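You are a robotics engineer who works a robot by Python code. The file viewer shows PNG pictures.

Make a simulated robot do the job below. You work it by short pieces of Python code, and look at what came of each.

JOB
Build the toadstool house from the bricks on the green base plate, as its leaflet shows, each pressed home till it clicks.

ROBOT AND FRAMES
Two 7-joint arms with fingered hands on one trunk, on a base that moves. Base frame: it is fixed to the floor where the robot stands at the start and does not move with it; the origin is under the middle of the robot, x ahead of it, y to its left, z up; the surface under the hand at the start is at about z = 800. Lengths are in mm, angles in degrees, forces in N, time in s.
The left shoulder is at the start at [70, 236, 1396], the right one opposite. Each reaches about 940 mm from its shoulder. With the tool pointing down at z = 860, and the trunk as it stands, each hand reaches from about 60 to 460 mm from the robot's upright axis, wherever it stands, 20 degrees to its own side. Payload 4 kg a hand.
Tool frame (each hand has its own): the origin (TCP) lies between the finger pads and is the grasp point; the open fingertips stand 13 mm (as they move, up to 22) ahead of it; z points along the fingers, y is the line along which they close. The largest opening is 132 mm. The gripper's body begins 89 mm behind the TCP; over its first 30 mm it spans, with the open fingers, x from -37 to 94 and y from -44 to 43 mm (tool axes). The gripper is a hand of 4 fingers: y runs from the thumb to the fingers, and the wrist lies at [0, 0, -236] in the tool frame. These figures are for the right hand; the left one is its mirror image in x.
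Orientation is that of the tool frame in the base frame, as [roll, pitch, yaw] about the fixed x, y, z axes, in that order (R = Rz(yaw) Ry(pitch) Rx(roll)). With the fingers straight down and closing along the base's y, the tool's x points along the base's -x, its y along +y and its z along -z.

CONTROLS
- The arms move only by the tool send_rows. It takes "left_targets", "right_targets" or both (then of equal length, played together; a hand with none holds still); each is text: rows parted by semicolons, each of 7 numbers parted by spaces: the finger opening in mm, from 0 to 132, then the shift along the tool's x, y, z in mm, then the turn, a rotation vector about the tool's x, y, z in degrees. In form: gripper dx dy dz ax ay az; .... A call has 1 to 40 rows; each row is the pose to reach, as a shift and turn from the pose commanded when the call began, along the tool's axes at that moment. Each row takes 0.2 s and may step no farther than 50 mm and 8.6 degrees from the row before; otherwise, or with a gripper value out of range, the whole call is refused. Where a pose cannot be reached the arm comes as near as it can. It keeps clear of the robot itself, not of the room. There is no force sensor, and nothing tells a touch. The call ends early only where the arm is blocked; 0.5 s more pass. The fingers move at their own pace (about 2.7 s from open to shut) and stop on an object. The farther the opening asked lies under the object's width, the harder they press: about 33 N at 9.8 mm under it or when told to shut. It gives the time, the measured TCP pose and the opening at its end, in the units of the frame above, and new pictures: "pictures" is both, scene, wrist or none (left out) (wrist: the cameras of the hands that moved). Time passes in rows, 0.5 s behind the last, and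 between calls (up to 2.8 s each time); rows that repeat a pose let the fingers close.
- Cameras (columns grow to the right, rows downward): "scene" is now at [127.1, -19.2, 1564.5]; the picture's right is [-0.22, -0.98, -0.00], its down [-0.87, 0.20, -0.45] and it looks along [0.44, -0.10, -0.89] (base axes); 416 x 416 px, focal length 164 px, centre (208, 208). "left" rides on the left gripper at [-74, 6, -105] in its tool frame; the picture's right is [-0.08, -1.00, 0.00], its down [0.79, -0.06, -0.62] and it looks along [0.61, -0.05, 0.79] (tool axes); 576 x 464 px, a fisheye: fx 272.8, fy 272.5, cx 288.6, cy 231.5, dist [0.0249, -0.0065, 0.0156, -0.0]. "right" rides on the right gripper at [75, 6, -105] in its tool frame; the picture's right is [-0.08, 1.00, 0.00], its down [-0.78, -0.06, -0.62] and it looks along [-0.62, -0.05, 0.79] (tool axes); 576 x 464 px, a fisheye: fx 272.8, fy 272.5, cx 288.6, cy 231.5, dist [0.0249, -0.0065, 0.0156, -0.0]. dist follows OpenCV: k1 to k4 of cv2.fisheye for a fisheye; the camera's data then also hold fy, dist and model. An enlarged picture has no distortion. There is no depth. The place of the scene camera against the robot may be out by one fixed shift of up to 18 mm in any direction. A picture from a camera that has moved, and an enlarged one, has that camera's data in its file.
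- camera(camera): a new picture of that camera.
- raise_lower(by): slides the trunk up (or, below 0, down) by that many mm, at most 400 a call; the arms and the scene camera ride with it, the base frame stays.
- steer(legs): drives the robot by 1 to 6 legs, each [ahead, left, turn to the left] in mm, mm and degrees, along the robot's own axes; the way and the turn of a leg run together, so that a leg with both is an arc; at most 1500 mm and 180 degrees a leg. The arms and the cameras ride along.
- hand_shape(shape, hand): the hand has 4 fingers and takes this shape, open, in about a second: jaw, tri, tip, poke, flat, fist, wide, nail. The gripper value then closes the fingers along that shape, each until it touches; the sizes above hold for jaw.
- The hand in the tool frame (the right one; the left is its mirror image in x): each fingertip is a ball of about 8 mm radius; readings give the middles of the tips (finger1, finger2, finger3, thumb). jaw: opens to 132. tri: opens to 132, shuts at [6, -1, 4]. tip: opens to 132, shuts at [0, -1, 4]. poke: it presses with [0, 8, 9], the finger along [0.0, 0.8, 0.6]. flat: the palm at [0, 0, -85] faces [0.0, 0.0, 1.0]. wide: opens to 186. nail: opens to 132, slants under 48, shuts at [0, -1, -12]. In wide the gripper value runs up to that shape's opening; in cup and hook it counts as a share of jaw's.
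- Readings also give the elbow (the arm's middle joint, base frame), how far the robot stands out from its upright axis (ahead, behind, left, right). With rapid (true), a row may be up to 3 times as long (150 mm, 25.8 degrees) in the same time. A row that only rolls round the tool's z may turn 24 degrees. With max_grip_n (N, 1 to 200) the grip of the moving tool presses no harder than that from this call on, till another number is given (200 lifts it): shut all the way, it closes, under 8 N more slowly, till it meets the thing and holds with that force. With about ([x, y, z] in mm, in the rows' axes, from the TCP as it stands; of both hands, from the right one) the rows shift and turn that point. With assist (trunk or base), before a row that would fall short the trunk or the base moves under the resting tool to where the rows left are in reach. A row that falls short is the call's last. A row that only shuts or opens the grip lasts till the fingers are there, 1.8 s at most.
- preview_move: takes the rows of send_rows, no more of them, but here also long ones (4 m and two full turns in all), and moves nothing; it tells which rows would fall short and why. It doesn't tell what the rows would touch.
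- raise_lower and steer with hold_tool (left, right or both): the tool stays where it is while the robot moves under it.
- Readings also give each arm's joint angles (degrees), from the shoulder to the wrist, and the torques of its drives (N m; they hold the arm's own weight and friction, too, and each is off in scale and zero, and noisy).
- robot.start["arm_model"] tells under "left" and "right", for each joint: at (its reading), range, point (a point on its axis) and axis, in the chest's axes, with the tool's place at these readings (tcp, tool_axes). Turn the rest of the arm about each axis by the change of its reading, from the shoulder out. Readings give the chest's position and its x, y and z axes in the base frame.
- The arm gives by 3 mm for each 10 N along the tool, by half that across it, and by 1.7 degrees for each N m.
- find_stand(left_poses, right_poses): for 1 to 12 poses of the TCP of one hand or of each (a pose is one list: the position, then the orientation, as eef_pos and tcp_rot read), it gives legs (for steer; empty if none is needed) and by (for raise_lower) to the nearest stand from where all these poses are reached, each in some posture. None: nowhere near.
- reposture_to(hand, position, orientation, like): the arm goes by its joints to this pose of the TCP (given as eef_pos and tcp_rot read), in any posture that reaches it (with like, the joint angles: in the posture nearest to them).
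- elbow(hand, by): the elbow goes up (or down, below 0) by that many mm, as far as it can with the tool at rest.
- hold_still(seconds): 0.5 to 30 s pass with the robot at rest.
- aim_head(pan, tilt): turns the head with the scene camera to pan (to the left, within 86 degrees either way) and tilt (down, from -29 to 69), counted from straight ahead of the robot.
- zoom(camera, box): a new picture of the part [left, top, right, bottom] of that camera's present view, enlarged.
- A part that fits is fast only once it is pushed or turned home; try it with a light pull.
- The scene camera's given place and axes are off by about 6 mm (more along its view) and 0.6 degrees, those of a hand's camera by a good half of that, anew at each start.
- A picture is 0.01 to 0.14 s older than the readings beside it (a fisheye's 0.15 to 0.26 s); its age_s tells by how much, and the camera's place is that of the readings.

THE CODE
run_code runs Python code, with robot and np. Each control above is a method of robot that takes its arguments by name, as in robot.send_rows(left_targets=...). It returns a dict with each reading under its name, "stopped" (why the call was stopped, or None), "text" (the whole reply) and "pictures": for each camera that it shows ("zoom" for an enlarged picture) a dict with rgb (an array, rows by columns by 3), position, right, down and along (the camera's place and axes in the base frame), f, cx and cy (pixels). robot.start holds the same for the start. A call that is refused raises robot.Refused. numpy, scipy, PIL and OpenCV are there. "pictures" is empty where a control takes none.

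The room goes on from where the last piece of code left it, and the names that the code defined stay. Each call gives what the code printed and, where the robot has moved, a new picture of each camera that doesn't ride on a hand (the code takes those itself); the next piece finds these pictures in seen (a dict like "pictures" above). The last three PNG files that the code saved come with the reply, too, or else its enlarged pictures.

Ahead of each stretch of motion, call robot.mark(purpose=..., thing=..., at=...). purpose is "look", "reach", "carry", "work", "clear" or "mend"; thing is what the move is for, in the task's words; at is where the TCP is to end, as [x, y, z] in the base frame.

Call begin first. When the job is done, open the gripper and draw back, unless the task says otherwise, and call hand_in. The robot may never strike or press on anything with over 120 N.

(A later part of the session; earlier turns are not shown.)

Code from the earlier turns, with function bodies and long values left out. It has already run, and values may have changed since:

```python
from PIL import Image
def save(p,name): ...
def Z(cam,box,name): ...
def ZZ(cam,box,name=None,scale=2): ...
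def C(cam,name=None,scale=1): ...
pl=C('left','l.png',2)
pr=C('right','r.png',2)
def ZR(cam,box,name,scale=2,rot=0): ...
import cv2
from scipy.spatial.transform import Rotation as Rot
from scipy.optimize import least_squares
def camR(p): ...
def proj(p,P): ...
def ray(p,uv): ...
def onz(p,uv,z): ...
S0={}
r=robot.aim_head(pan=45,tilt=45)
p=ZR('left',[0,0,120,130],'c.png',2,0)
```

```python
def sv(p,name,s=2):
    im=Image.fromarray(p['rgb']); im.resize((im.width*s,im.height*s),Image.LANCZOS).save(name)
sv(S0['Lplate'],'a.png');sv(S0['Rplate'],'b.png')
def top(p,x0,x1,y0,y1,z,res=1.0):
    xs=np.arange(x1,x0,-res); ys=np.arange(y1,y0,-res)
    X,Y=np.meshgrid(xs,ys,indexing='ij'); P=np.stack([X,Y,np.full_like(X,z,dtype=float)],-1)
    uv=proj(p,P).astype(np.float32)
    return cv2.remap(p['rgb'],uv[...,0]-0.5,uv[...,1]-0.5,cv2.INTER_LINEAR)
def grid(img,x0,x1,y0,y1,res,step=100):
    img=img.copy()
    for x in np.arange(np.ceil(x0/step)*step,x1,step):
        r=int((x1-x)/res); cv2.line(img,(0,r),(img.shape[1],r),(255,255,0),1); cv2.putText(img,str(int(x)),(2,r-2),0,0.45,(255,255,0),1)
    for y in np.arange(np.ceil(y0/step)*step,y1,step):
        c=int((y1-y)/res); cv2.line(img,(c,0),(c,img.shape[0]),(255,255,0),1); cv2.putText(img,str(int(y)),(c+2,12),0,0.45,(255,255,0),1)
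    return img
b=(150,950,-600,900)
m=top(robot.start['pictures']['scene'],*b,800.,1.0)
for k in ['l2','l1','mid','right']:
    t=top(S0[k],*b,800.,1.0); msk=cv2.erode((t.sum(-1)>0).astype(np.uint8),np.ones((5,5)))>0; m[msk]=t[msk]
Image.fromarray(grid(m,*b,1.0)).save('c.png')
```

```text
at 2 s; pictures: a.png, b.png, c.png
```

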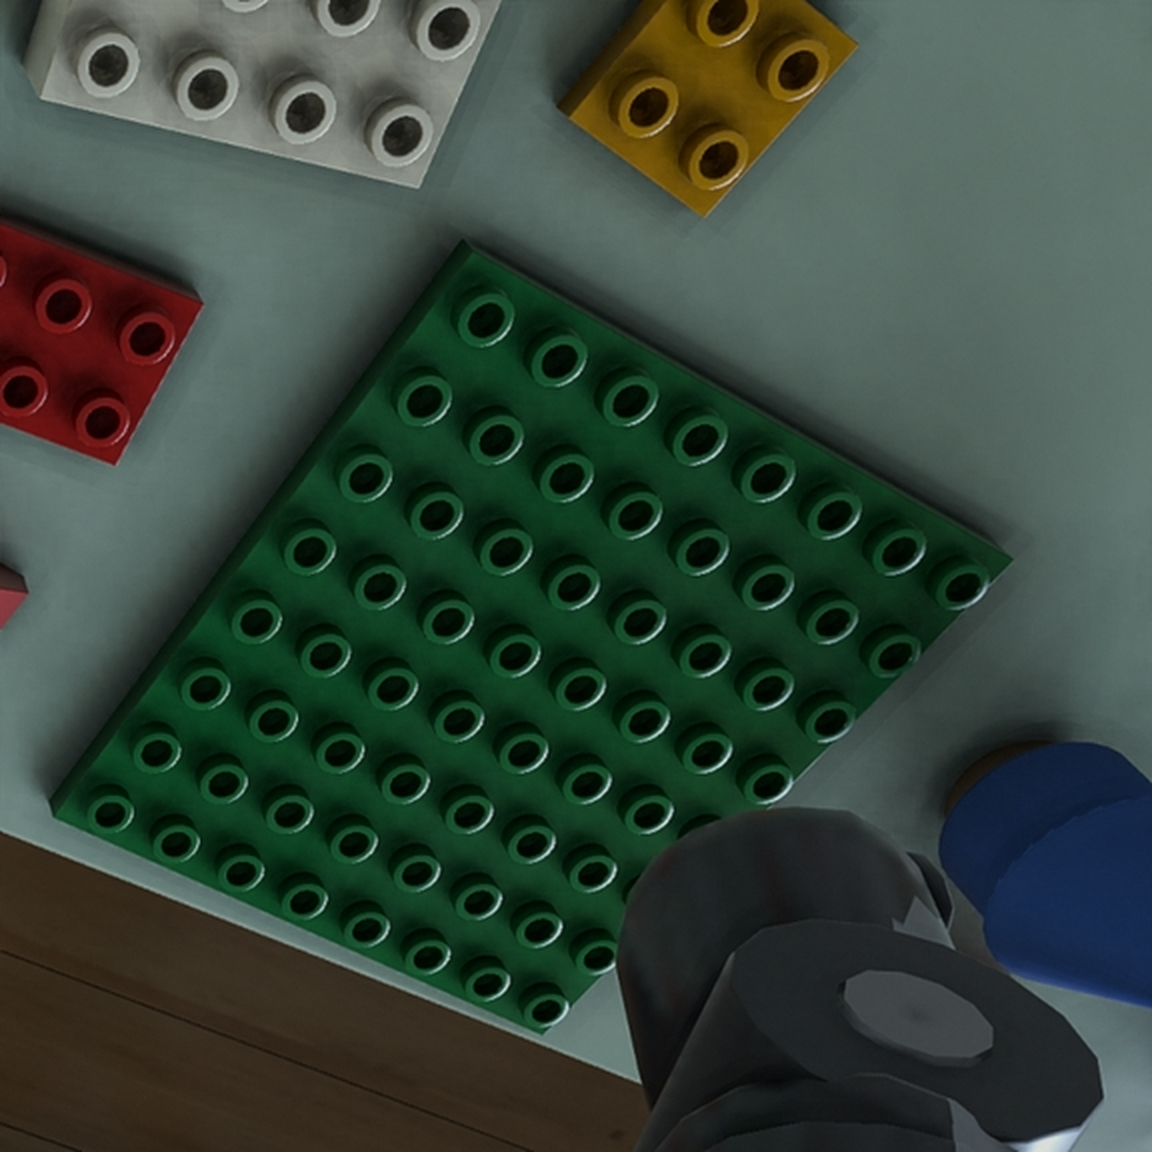

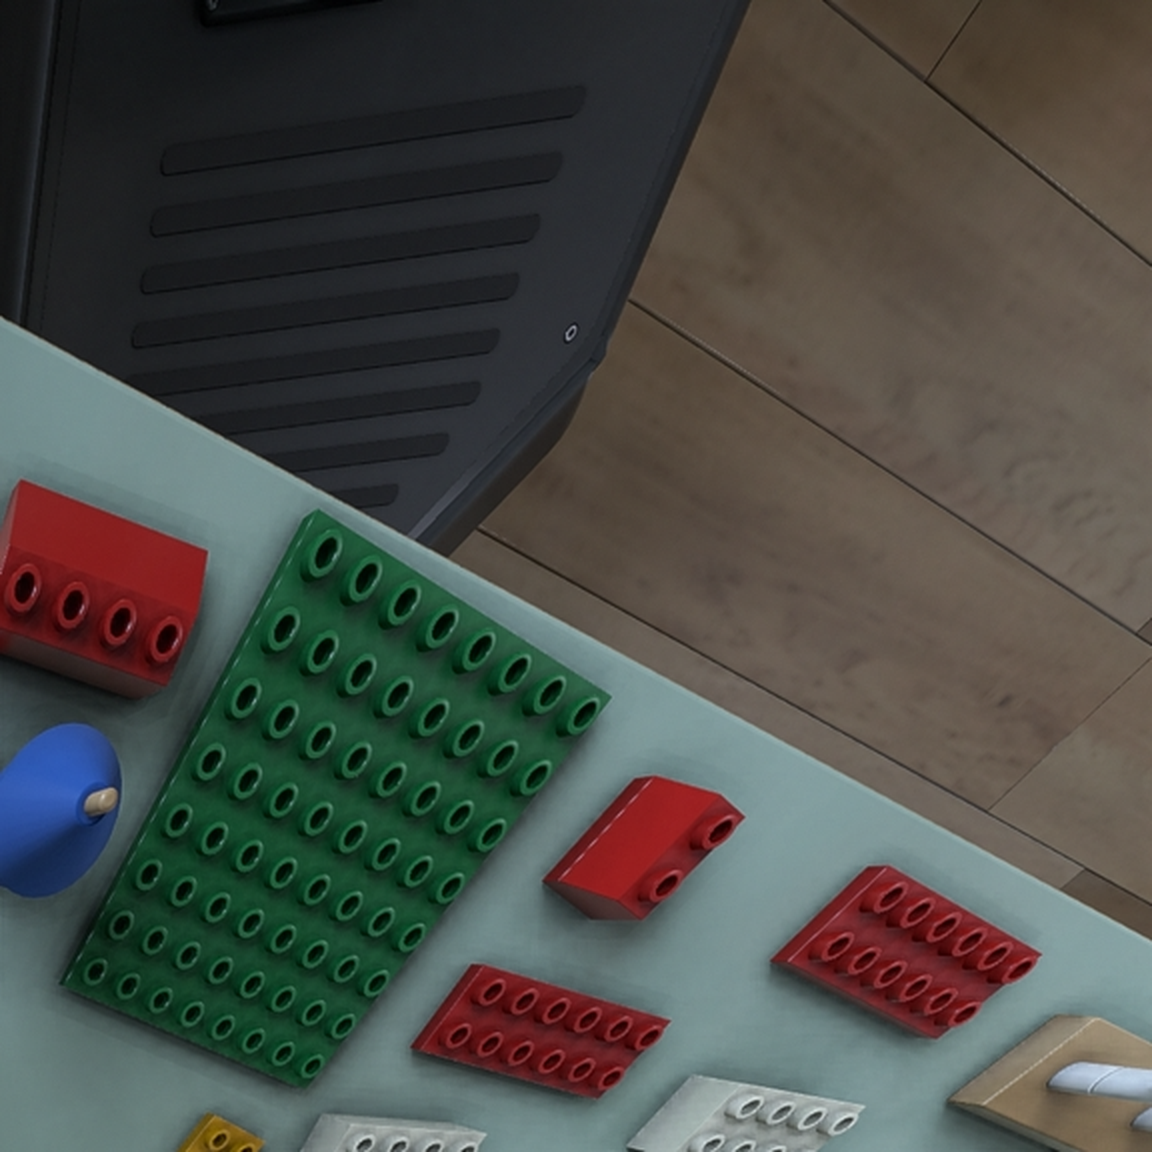

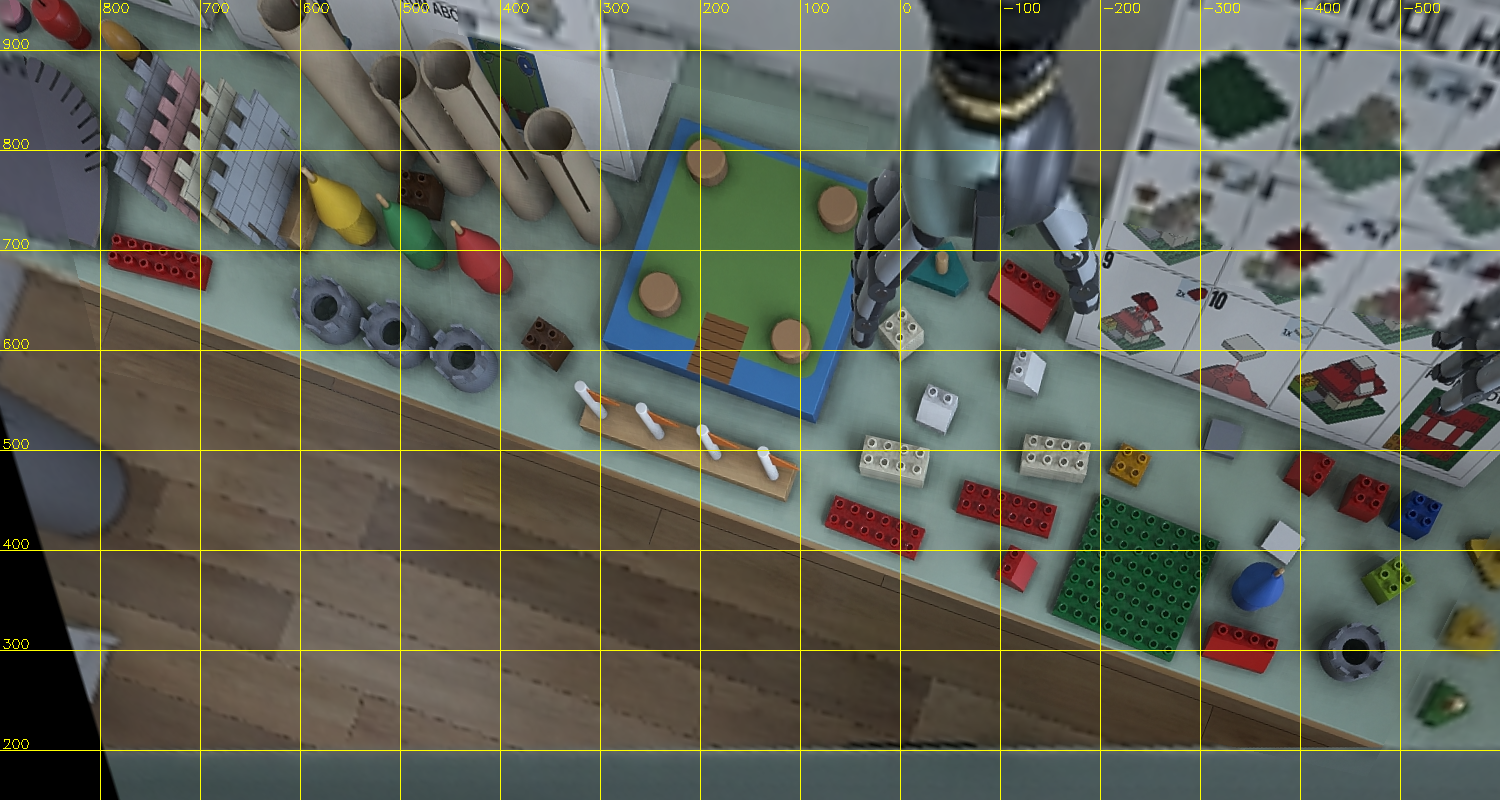

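```python
def tri(obs):
    A=np.zeros((3,3));b=np.zeros(3)
    for p,uv in obs:
        d=ray(p,uv); M=np.eye(3)-np.outer(d,d); A+=M; b+=M@p['position']
    X=np.linalg.solve(A,b)
    return X,[round(float(np.linalg.norm(np.cross(X-p['position'],ray(p,uv)))),2) for p,uv in obs]
ij=[(0,7),(7,7),(0,0),(7,0)]
Lp=np.array([(489,322),(965,586),(112,814),(547,1010)])/2
Rp=np.array([(313,1066),(96,972),(586,716),(326,553)])/2
Sp=np.array([(122,587),(468,638),(84,916),(451,973)])/3
Xs=[]
for k in range(4):
    X,e=tri([(S0['Lplate'],Lp[k]),(S0['Rplate'],Rp[k])]); Xs.append(X); print(ij[k],X.round(1),e, onz(S0['right'],Sp[k],X[2]).round(1))
print([np.linalg.norm(Xs[a]-Xs[b])/7 for a,b in[(0,1),(2,3),(0,2),(1,3)]])
def Rz(a): return Rot.from_euler('z',a,degrees=True).as_matrix()
for nm,p,pts in [('L',S0['Lplate'],Lp),('R',S0['Rplate'],Rp),('S',S0['right'],Sp)]:
    M=np.array([[(i-3.5)*16,(j-3.5)*16,0] for i,j in ij])
    f=lambda v:(proj(p,M@Rz(v[3]).T+v[:3])-pts).ravel()
    s=least_squares(f,[372,-235,810,-110]); print(nm,s.x.round(2),np.abs(s.fun).max().round(2))
```

```text
(0, 7) [ 440.9 -203.9  815.2] [0.4, 0.4] [ 442.4 -201.7  815.2]
(7, 7) [ 398.7 -307.7  813.5] [0.05, 0.05] [ 401.4 -305.5  813.5]
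(0, 0) [ 338.1 -161.8  816. ] [0.64, 0.64] [ 338.4 -159.7  816. ]
(7, 0) [ 294.6 -265.6  814. ] [0.82, 0.82] [ 297.6 -263.3  814. ]
[np.float64(16.011592042363997), np.float64(16.073054450369543), np.float64(15.8745294023726), np.float64(16.04343431483945)]
L [ 366.43 -236.48  811.19 -111.98] 0.55
R [ 367.84 -236.63  817.92 -112.37] 0.54
S [ 371.11 -233.49  811.14 -111.94] 0.27
at 2 s; pictures: none, as the robot has not moved
```

```python
robot.mark(purpose='reach',thing='grey tile',at=[512,-323,810])
r=robot.hand_shape(shape='nail',hand='right')
print(r['text'])
p=C('right','a.png',2)
print(robot.preview_move(right_targets='42 0 0 100 0 0 0')['text'])
```

```text
clock: 2.6
left_eef_pos: [482.6, -58.4, 1050.6]
left_tcp_rot: [179.9, -0.1, -180.0]
left_grip_width: 131.7
left_shape: jaw
left_fingertips: [[-22.6, 74.0, 4.9], [-0.7, 74.1, 4.9], [22.6, 74.6, 5.5], [-1.0, -75.1, 3.9]]
left_joint angles: [108.1, -2.5, -118.6, 92.0, -60.0, 17.0, -85.5]
left_joint torques: [20.25, 3.49, 6.71, -3.43, -0.13, 0.08, -0.08]
left_elbow: [402.1, 193.8, 1487.8]
right_eef_pos: [439.5, -461.5, 1039.6]
right_tcp_rot: [179.8, -0.1, -180.0]
right_grip_width: 132.3
right_shape: nail
right_fingertips: [[23.4, 101.0, -11.1], [0.0, 73.5, 4.7], [-23.9, 101.1, -10.6], [0.1, -76.1, 4.3]]
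right_joint angles: [-41.8, 117.2, 16.4, 109.2, -56.8, 9.9, 36.0]
right_joint torques: [18.83, 12.63, 5.34, -1.57, 0.08, 0.05, 0.02]
right_elbow: [203.7, -538.2, 1498.9]
trunk travel left (down, up): [-875.0, 65.0]
robot x, y, heading: [1.2, -0.1, -0.1]
stands out: [583.0, 288.0, 299.0, 625.0]
chest position: [3.5, -2.9, 1395.4]
chest axes: [[1.0, 0.0, -0.0034], [0.0, 1.0, 0.002], [0.0034, -0.002, 1.0]]
head pan, tilt: [44.9, 44.9]
every row is in reach
right fingertips at the last pose, as now bent (base frame): [[415.0, -361.0, 951.0], [438.0, -388.0, 935.0], [461.0, -361.0, 951.0], [438.0, -538.0, 936.0]]
at 3 s; pictures: scene, a.png
```

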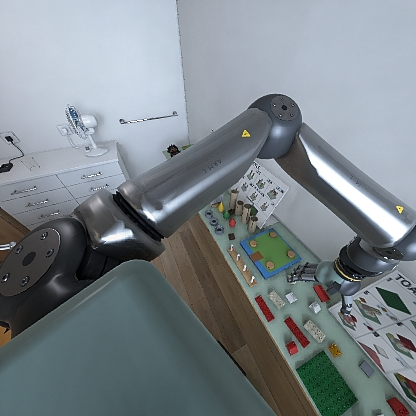

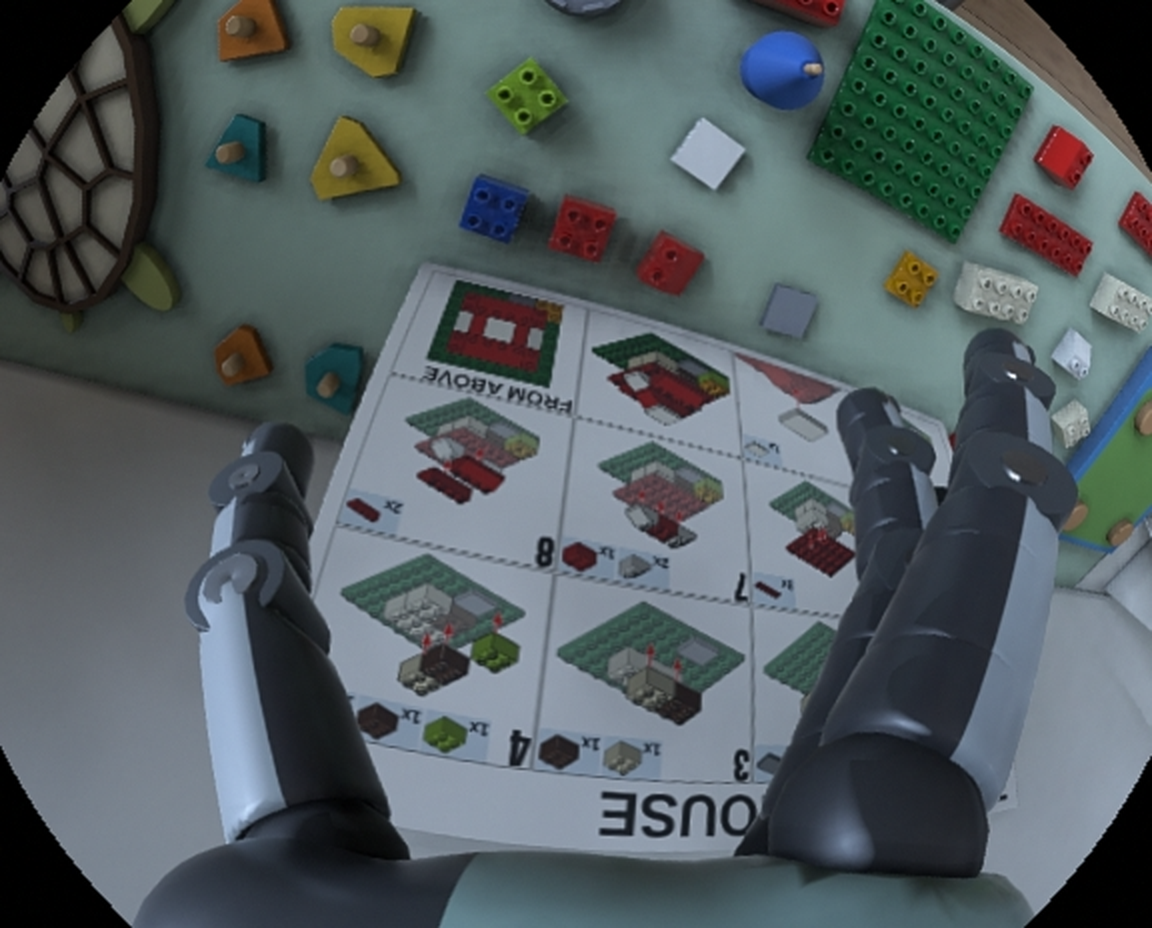

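```python
from scipy import ndimage as ndi
D=dict(ro=4.7,ri=3.0,hs=4.5,hb=19.2,hp=6.4,gap=0.1,lip=5.0)
def T_(R,t):
    T=np.eye(4);T[:3,:3]=R;T[:3,3]=t;return T
def Tyaw(x,y,z,a): return T_(Rz(a),[x,y,z])
def app(T,P): return np.asarray(P,float)@T[:3,:3].T+T[:3,3]
def inv(T): return np.linalg.inv(T)
# part model: origin bottom centre; nx,ny studs; kind brick/plate/tile/slope (slope falls to -y)
def model(kind,nx,ny,studs=None,edges=True,outer=True):
    h=D['hb'] if kind in('brick','slope') else D['hp']
    P=[];Tn=[];ty=[];N1=[];N2=[]
    up=[0,0,1]
    if kind!='tile':
        for i in range(nx):
            for j in range(ny):
                if kind=='slope' and j==0: continue
                if studs is not None and (i,j) not in studs: continue
                c=np.array([(i-(nx-1)/2)*16,(j-(ny-1)/2)*16,h+D['hs']])
                for a in np.arange(16)*np.pi/8:
                    u=np.array([np.cos(a),np.sin(a),0]);t=np.array([-u[1],u[0],0])
                    P.append(c+D['ri']*u);Tn.append(t);ty.append(1);N1.append(up);N2.append(u)
                    if outer: P.append(c+D['ro']*u);Tn.append(t);ty.append(2);N1.append(up);N2.append(u)
    def seg(a,b,n1,n2,t=0):
        a=np.array(a,float);b=np.array(b,float);L=np.linalg.norm(b-a);n=max(2,int(L/1.5))
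        for s in (np.arange(n)+.5)/n:
            P.append(a+s*(b-a));Tn.append((b-a)/L);ty.append(t);N1.append(n1);N2.append(n2)
    X=nx*8-D['gap'];Y=ny*8-D['gap']
    if edges:
        dn=[0,0,-1]
        hf=D['lip'] if kind=='slope' else h; y0=0 if kind=='slope' else -Y
        sl=np.array([0,-(h-hf),Y]);sl=sl/np.linalg.norm(sl) if kind=='slope' else up
        seg([-X,Y,h],[X,Y,h],up,[0,1,0]); seg([-X,-Y,hf],[X,-Y,hf],sl,[0,-1,0])
        seg([-X,Y,0],[X,Y,0],dn,[0,1,0],3); seg([-X,-Y,0],[X,-Y,0],dn,[0,-1,0],3)
        if kind=='slope': seg([-X,0,h],[X,0,h],up,sl)
        for s in(-1,1):
            seg([s*X,y0,h],[s*X,Y,h],up,[s,0,0])
            if kind=='slope': seg([s*X,-Y,hf],[s*X,0,h],sl,[s,0,0])
            seg([s*X,-Y,0],[s*X,Y,0],dn,[s,0,0],3)
            seg([s*X,Y,0],[s*X,Y,h],[s,0,0],[0,1,0]); seg([s*X,-Y,0],[s*X,-Y,hf],[s,0,0],[0,-1,0])
    return dict(P=np.array(P),T=np.array(Tn),ty=np.array(ty),N1=np.array(N1,float),N2=np.array(N2,float))
def mcat(ms):
    o={k:[] for k in('P','T','ty','N1','N2')}
    for m,T in ms:
        o['P'].append(app(T,m['P']));o['ty'].append(m['ty'])
        for k in('T','N1','N2'): o[k].append(m[k]@T[:3,:3].T)
    return {k:np.concatenate(v) for k,v in o.items()}
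def msub(m,k): return {a:b[k] for a,b in m.items()}
def vis(m,T,p):
    c=app(inv(T),p['position']); v=c-m['P']; v/=np.linalg.norm(v,axis=1,keepdims=True)
    k=((v*m['N1']).sum(1)>0.05)|((v*m['N2']).sum(1)>0.05)
    uv=proj(p,app(T,m['P']));H,W=p['rgb'].shape[:2]
    return k&(uv[:,0]>4)&(uv[:,0]<W-4)&(uv[:,1]>4)&(uv[:,1]<H-4)
def prep(p):
    if 'g' not in p: p['g']=ndi.gaussian_filter(np.sqrt(p['rgb'].astype(np.float32)+4),(0.8,0.8,0))
    return p['g']
def match(m,T,p,wmm):
    k=vis(m,T,p); mm=msub(m,k)
    if k.sum()==0: return None
    Pw=app(T,mm['P']); uv=proj(p,Pw); t=proj(p,app(T,mm['P']+0.1*mm['T']))-uv; t/=np.linalg.norm(t,axis=1,keepdims=True)+1e-12
    n=np.stack([t[:,1],-t[:,0]],1)
    o=proj(p,app(T,mm['P']+0.1*mm['N2']))-uv; n*=np.where((o*n).sum(1)<0,-1,1)[:,None]
    sc=p['f']/np.median((Pw-p['position'])@p['along']); w=max(2.0,wmm*sc)
    s=np.arange(-np.ceil(w)-1,np.ceil(w)+1.01,0.5); g=prep(p); prof=0
    for dt in(-1,0,1):
        q=uv[:,None,:]+s[None,:,None]*n[:,None,:]+dt*t[:,None,:]-0.5
        prof=prof+cv2.remap(g,q[...,0].astype(np.float32),q[...,1].astype(np.float32),cv2.INTER_LINEAR,borderMode=cv2.BORDER_REPLICATE)/3
    d=prof[:,2:]-prof[:,:-2]; s=s[1:-1]; mag=np.linalg.norm(d,axis=2); sg=d.sum(2)
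    mag=np.where((mm['ty']==1)[:,None]&(sg<0),0,mag); mag=np.where((mm['ty']==2)[:,None]&(sg>0),0.3*mag,mag)
    ismax=np.zeros_like(mag,bool); ismax[:,1:-1]=(mag[:,1:-1]>=mag[:,:-2])&(mag[:,1:-1]>=mag[:,2:])
    sco=np.where(ismax,mag*np.exp(-0.5*(s/w)**2*1.5),0); j=np.clip(sco.argmax(1),1,len(s)-2); r=np.arange(len(j))
    a,b,c=mag[r,j-1],mag[r,j],mag[r,j+1]; off=s[j]+0.5*np.clip(0.5*(a-c)/np.minimum(a-2*b+c,-1e-6),-1,1)
    wt=np.clip((sco[r,j]-0.08)/0.5,0,1)*np.where(mm['ty']==3,0.5,1)
    return dict(p=p,P=mm['P'],n=n,q=uv+off[:,None]*n,w=np.sqrt(wt),ty=mm['ty'],sc=sc,off=off/sc,m=mm)
def dT(T,v): return T@T_(Rot.from_rotvec(np.radians(v[3:6])).as_matrix(),v[:3])
def fit(m,T0,ps,sig=(20,20,20,20,20,20),ws=(2,1.5,1,0.7,0.5,0.4),Tp=None):
    if isinstance(ps,dict): ps=[ps]
    sig=np.array(sig,float); Tp=T0 if Tp is None else Tp
    d=inv(Tp)@T0; v=np.r_[d[:3,3],np.degrees(Rot.from_matrix(d[:3,:3]).as_rotvec())]
    for w in ws:
        Ms=[x for x in(match(m,dT(Tp,v),p,w) for p in ps) if x]
        def res(v): 
            T=dT(Tp,v); return np.concatenate([((proj(M['p'],app(T,M['P']))-M['q'])*M['n']).sum(1)/M['sc'] for M in Ms])
        W=np.concatenate([M['w'] for M in Ms])
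        for it in range(4):
            r0=res(v); ww=W/np.sqrt(1+(r0/(0.3*w))**2)/0.4
            J=np.stack([(res(v+1e-3*e)-r0)/1e-3 for e in np.eye(6)],1)
            A=np.vstack([J*ww[:,None],np.diag(1/sig)]); b=np.r_[-r0*ww,-v/sig]
            v=v+np.linalg.lstsq(A,b,rcond=None)[0]
    r0=res(v); inl=(np.abs(r0)<0.2)&(W>0.4)
    return dT(Tp,v),dict(inl=round(float(inl.mean()),2),n=len(r0),rms=round(float(np.sqrt(np.mean(r0[inl]**2))),3) if inl.any() else 9,sd=np.sqrt(np.diag(np.linalg.inv(A.T@A))).round(2),Ms=Ms)
def pose(T):
    e=Rot.from_matrix(T[:3,:3]).as_euler('xyz',degrees=True); return np.r_[T[:3,3],e].round(2)
def draw(p,items,name=None,s=2):
    im=np.array(Image.fromarray(p['rgb']).resize((int(p['rgb'].shape[1]*s),int(p['rgb'].shape[0]*s)),Image.LANCZOS))
    cols=[(255,0,255),(0,255,255),(255,255,0),(0,255,0)]
    for c,(m,T) in enumerate(items):
        k=vis(m,T,p)
        for u in proj(p,app(T,m['P'][k]))*s-0.5: cv2.circle(im,(int(u[0]*16),int(u[1]*16)),16,cols[c%4],-1,cv2.LINE_AA,4)
    if name: Image.fromarray(im).save(name)
    return im
def ZP(cam,P,half,base=None):
    b=base or C(cam); P=np.asarray(P,float); uv=proj(b,P)
    dist=(P-b['position'])@b['along'] if cam=='scene' else np.linalg.norm(P-b['position'])
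    h=half*b['f']/dist; H,W=b['rgb'].shape[:2]; h=min(h,H/2)
    u=min(max(uv[0],h),W-h); v=min(max(uv[1],h),H-h)
    return ZZ(cam,[int(round(u-h)),int(round(v-h)),int(round(u+h)),int(round(v+h))])
mb=model('plate',8,8)
Tb,inf=fit(mb,Tyaw(366.43,-236.48,811.19-10.9,-111.98),S0['Lplate'],ws=(1,.7,.5,.4,.4)); print(pose(Tb),inf['inl'],inf['rms'],inf['sd'])
M=inf['Ms'][0]
for t in range(4): print(t,np.median(M['off'][(M['ty']==t)&(M['w']>.5)]))
draw(S0['Lplate'],[(mb,Tb)],'a.png')
pz=ZP('left',[486,-155,815],50)
m24=model('brick',4,2)
pts=onz(S0['mid'],np.array([(805,583),(966,621)])/3,824); print(pts)
c=pts.mean(0); a=np.degrees(np.arctan2(*(pts[1]-pts[0])[[1,0]]))+np.degrees(np.arctan2(16,48))
Ts,inf=fit(m24,Tyaw(c[0],c[1],800.3,a),S0['mid'],sig=(20,20,.1,.1,.1,20));print(pose(Ts),inf['inl'])
T1,inf=fit(m24,T_(np.eye(3),[-4.7,-3,0])@Ts,pz,ws=(3,2,1.5,1,.7,.5,.4));print(pose(T1),inf['inl'],inf['sd'])
draw(pz,[(m24,T1)],'b.png')
```

```text
[ 3.6587e+02 -2.3661e+02  7.9971e+02 -1.5000e-01 -4.5000e-01 -1.1198e+02] 0.81 0.094 [0.08 0.04 0.11 0.04 0.04 0.02]
0 -0.041470686160372264
1 -0.029497411839263278
2 -0.05348072112705589
3 -0.16108262704320497
[[ 498.23081657 -129.40339067  824.        ]
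 [ 474.79053852 -174.24418725  824.        ]]
[ 4.8658e+02 -1.5217e+02  8.0030e+02  1.0000e-02 -0.0000e+00 -9.7910e+01] 0.38
[ 4.8210e+02 -1.5509e+02  7.9537e+02 -2.6000e-01 -7.1000e-01 -9.7890e+01] 0.86 [0.22 0.11 0.47 0.21 0.27 0.09]
at 3 s; pictures: a.png, b.png
```

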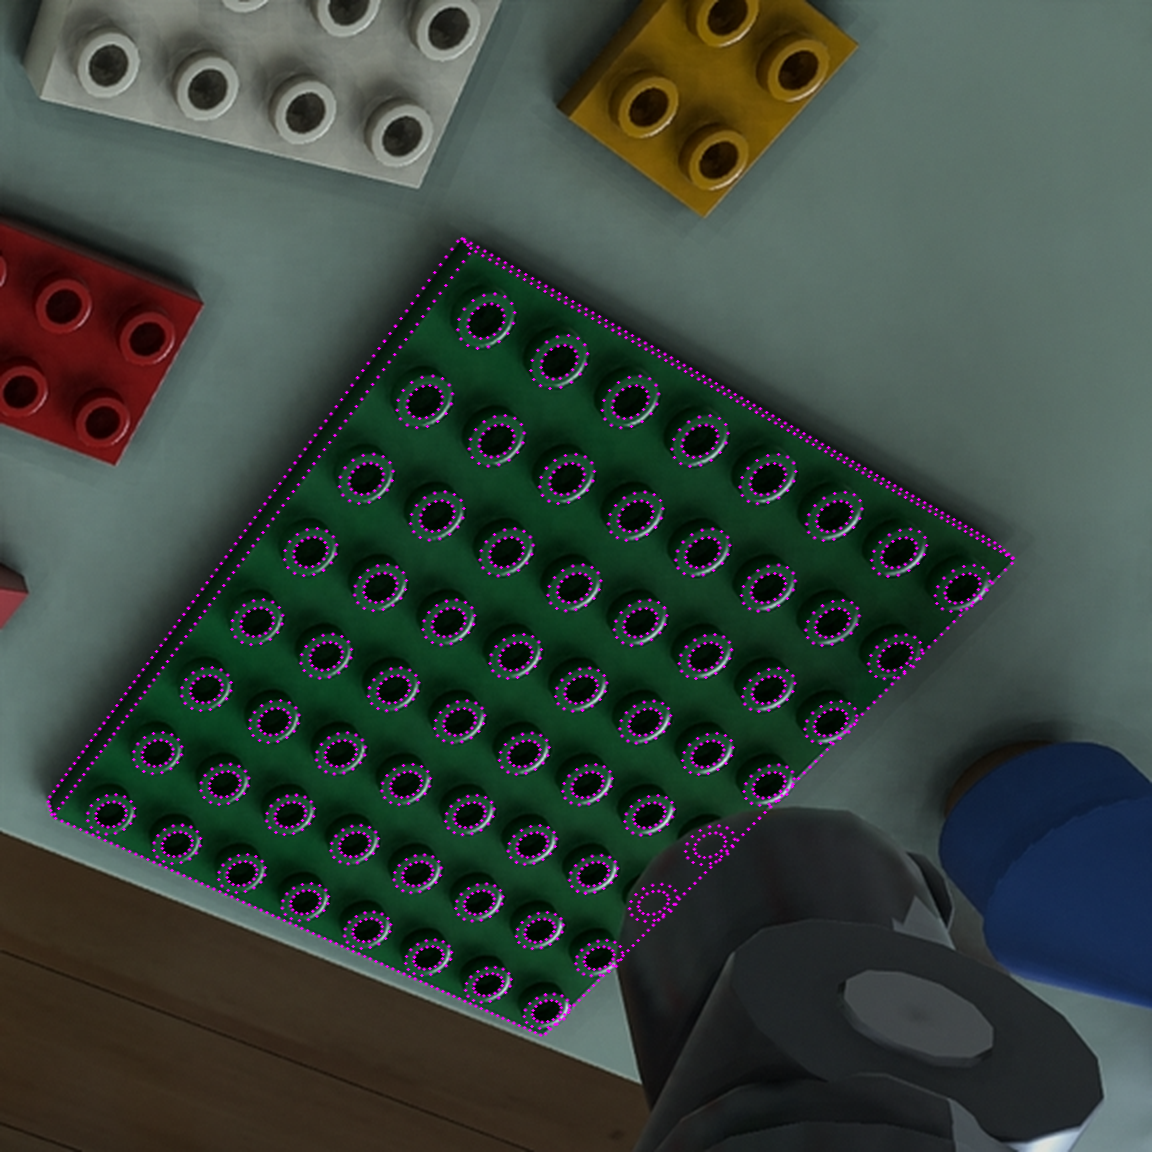

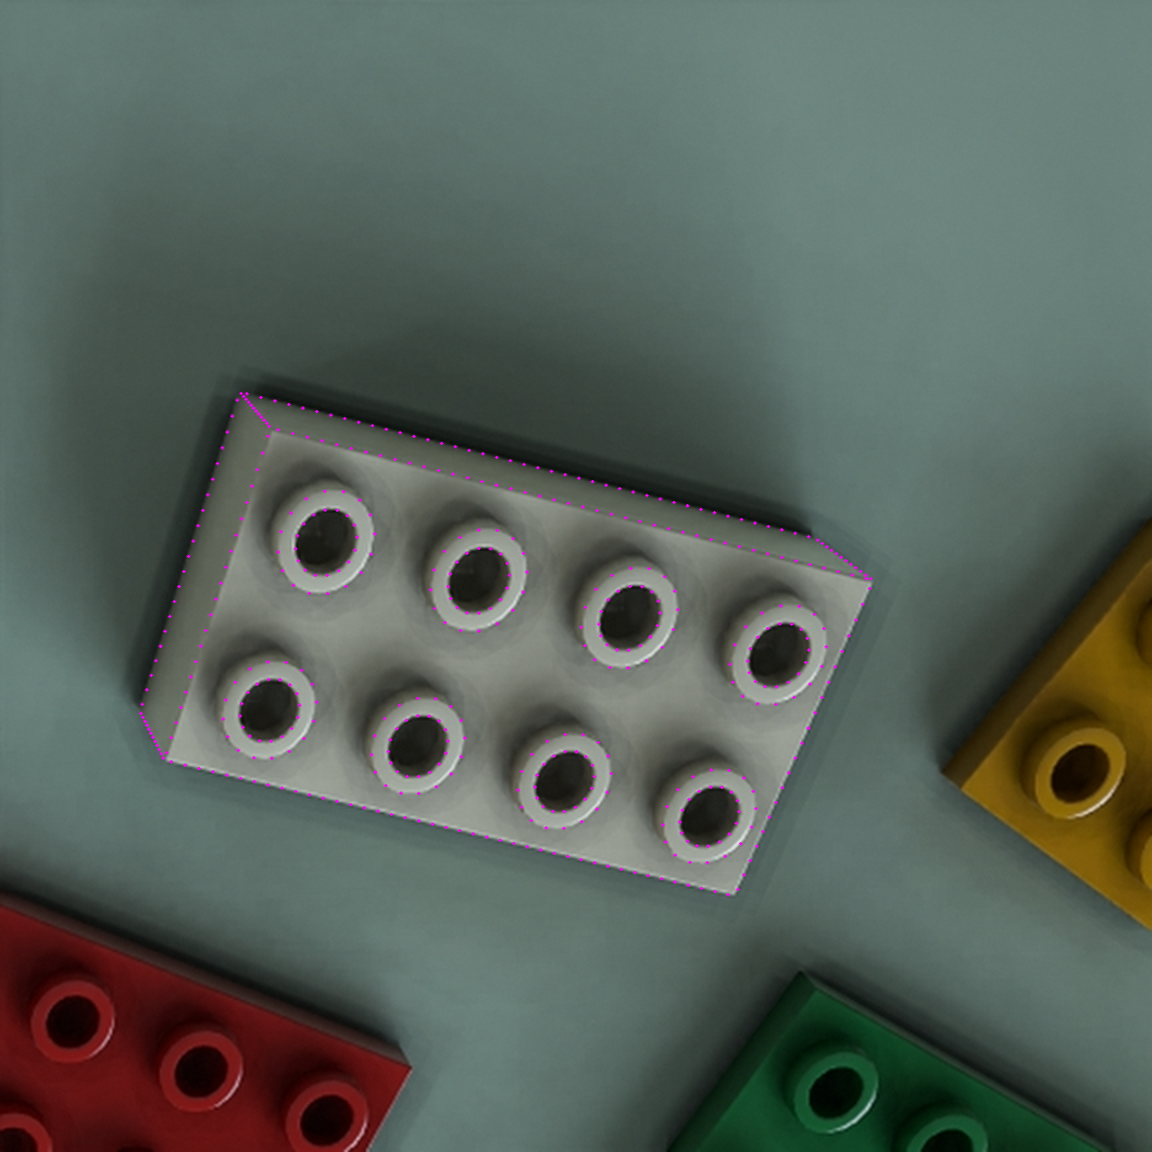

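```python
np.set_printoptions(suppress=True,linewidth=160)
def fitdims(views,keys,it=4,w=0.5):
    # views: list of [args, T, pic]
    for _ in range(it):
        rows=[];rhs=[];n=len(views)
        for vi,(a,T,p) in enumerate(views):
            m=model(*a); k=vis(m,T,p); M=match(m,T,p,w)
            f=lambda T,P:((proj(p,app(T,P))-M['q'])*M['n']).sum(1)/M['sc']
            r0=f(T,M['P']); ww=M['w']/np.sqrt(1+(r0/(0.3*w))**2)/0.2
            J=np.zeros((len(r0),6*n+len(keys)))
            for q,e in enumerate(np.eye(6)): J[:,6*vi+q]=(f(dT(T,1e-3*e),M['P'])-r0)/1e-3
            for q,key in enumerate(keys):
                D[key]+=1e-5; J[:,6*n+q]=(f(T,model(*a)['P'][k])-r0)/1e-5; D[key]-=1e-5
            rows.append(J*ww[:,None]);rhs.append(-r0*ww)
        A=np.vstack(rows+[np.eye(6*n+len(keys))/3]);b=np.r_[np.concatenate(rhs),np.zeros(6*n+len(keys))]
        x=np.linalg.lstsq(A,b,rcond=None)[0]
        for vi in range(n): views[vi][1]=dT(views[vi][1],x[6*vi:6*vi+6])
        for q,key in enumerate(keys): D[key]+=x[6*n+q]
    sd=np.sqrt(np.diag(np.linalg.inv(A.T@A)))[6*n:]
    print({k:(round(D[k],2),round(s,2)) for k,s in zip(keys,sd)})
    for v in views: print(v[0],pose(v[1]))
pz2=ZP('right',[484,-155,815],50)
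T2,inf=fit(m24,T_(np.eye(3),[-3.3,-3,6])@Ts,pz2,ws=(3,2,1.5,1,.7,.5,.4));print(pose(T2),inf['inl'],inf['sd'])
pz3=ZP('left',[368,-236,805],80)
Tb3,inf=fit(mb,Tb,pz3)
pz4=ZP('right',[368,-236,805],80)
Tb4,inf=fit(mb,Tyaw(367.84,-236.63,807,-112.37),pz4); print(pose(Tb4),inf['inl'])
views=[[('brick',4,2),T1,pz],[('brick',4,2),T2,pz2],[('plate',8,8),Tb3,pz3],[('plate',8,8),Tb4,pz4]]
fitdims(views,['ro','ri','hs','hb','hp','gap'],it=6)
draw(pz2,[(model('brick',4,2),views[1][1])],'a.png');draw(pz4,[(model('plate',8,8),views[3][1])],'b.png')
```

```text
[ 485.3  -153.12  804.3     0.37    0.54  -98.25] 0.86 [0.62 0.14 0.57 0.18 0.17 0.08]
[ 367.83 -236.66  806.54    0.1     0.2  -112.41] 0.74
{'ro': (np.float64(4.6), np.float64(0.0)), 'ri': (np.float64(2.91), np.float64(0.0)), 'hs': (np.float64(4.4), np.float64(0.02)), 'hb': (np.float64(18.65), np.float64(0.1)), 'hp': (np.float64(5.77), np.float64(0.07)), 'gap': (np.float64(0.22), np.float64(0.01))}
('brick', 4, 2) [ 482.57 -154.44  797.74   -0.1    -0.34  -97.95]
('brick', 4, 2) [ 484.28 -155.58  807.38    0.22    0.24  -98.31]
('plate', 8, 8) [ 366.8  -235.86  798.85   -0.12   -0.23 -112.06]
('plate', 8, 8) [ 367.81 -236.82  807.5     0.08    0.19 -112.4 ]
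at 3 s; pictures: a.png, b.png
```

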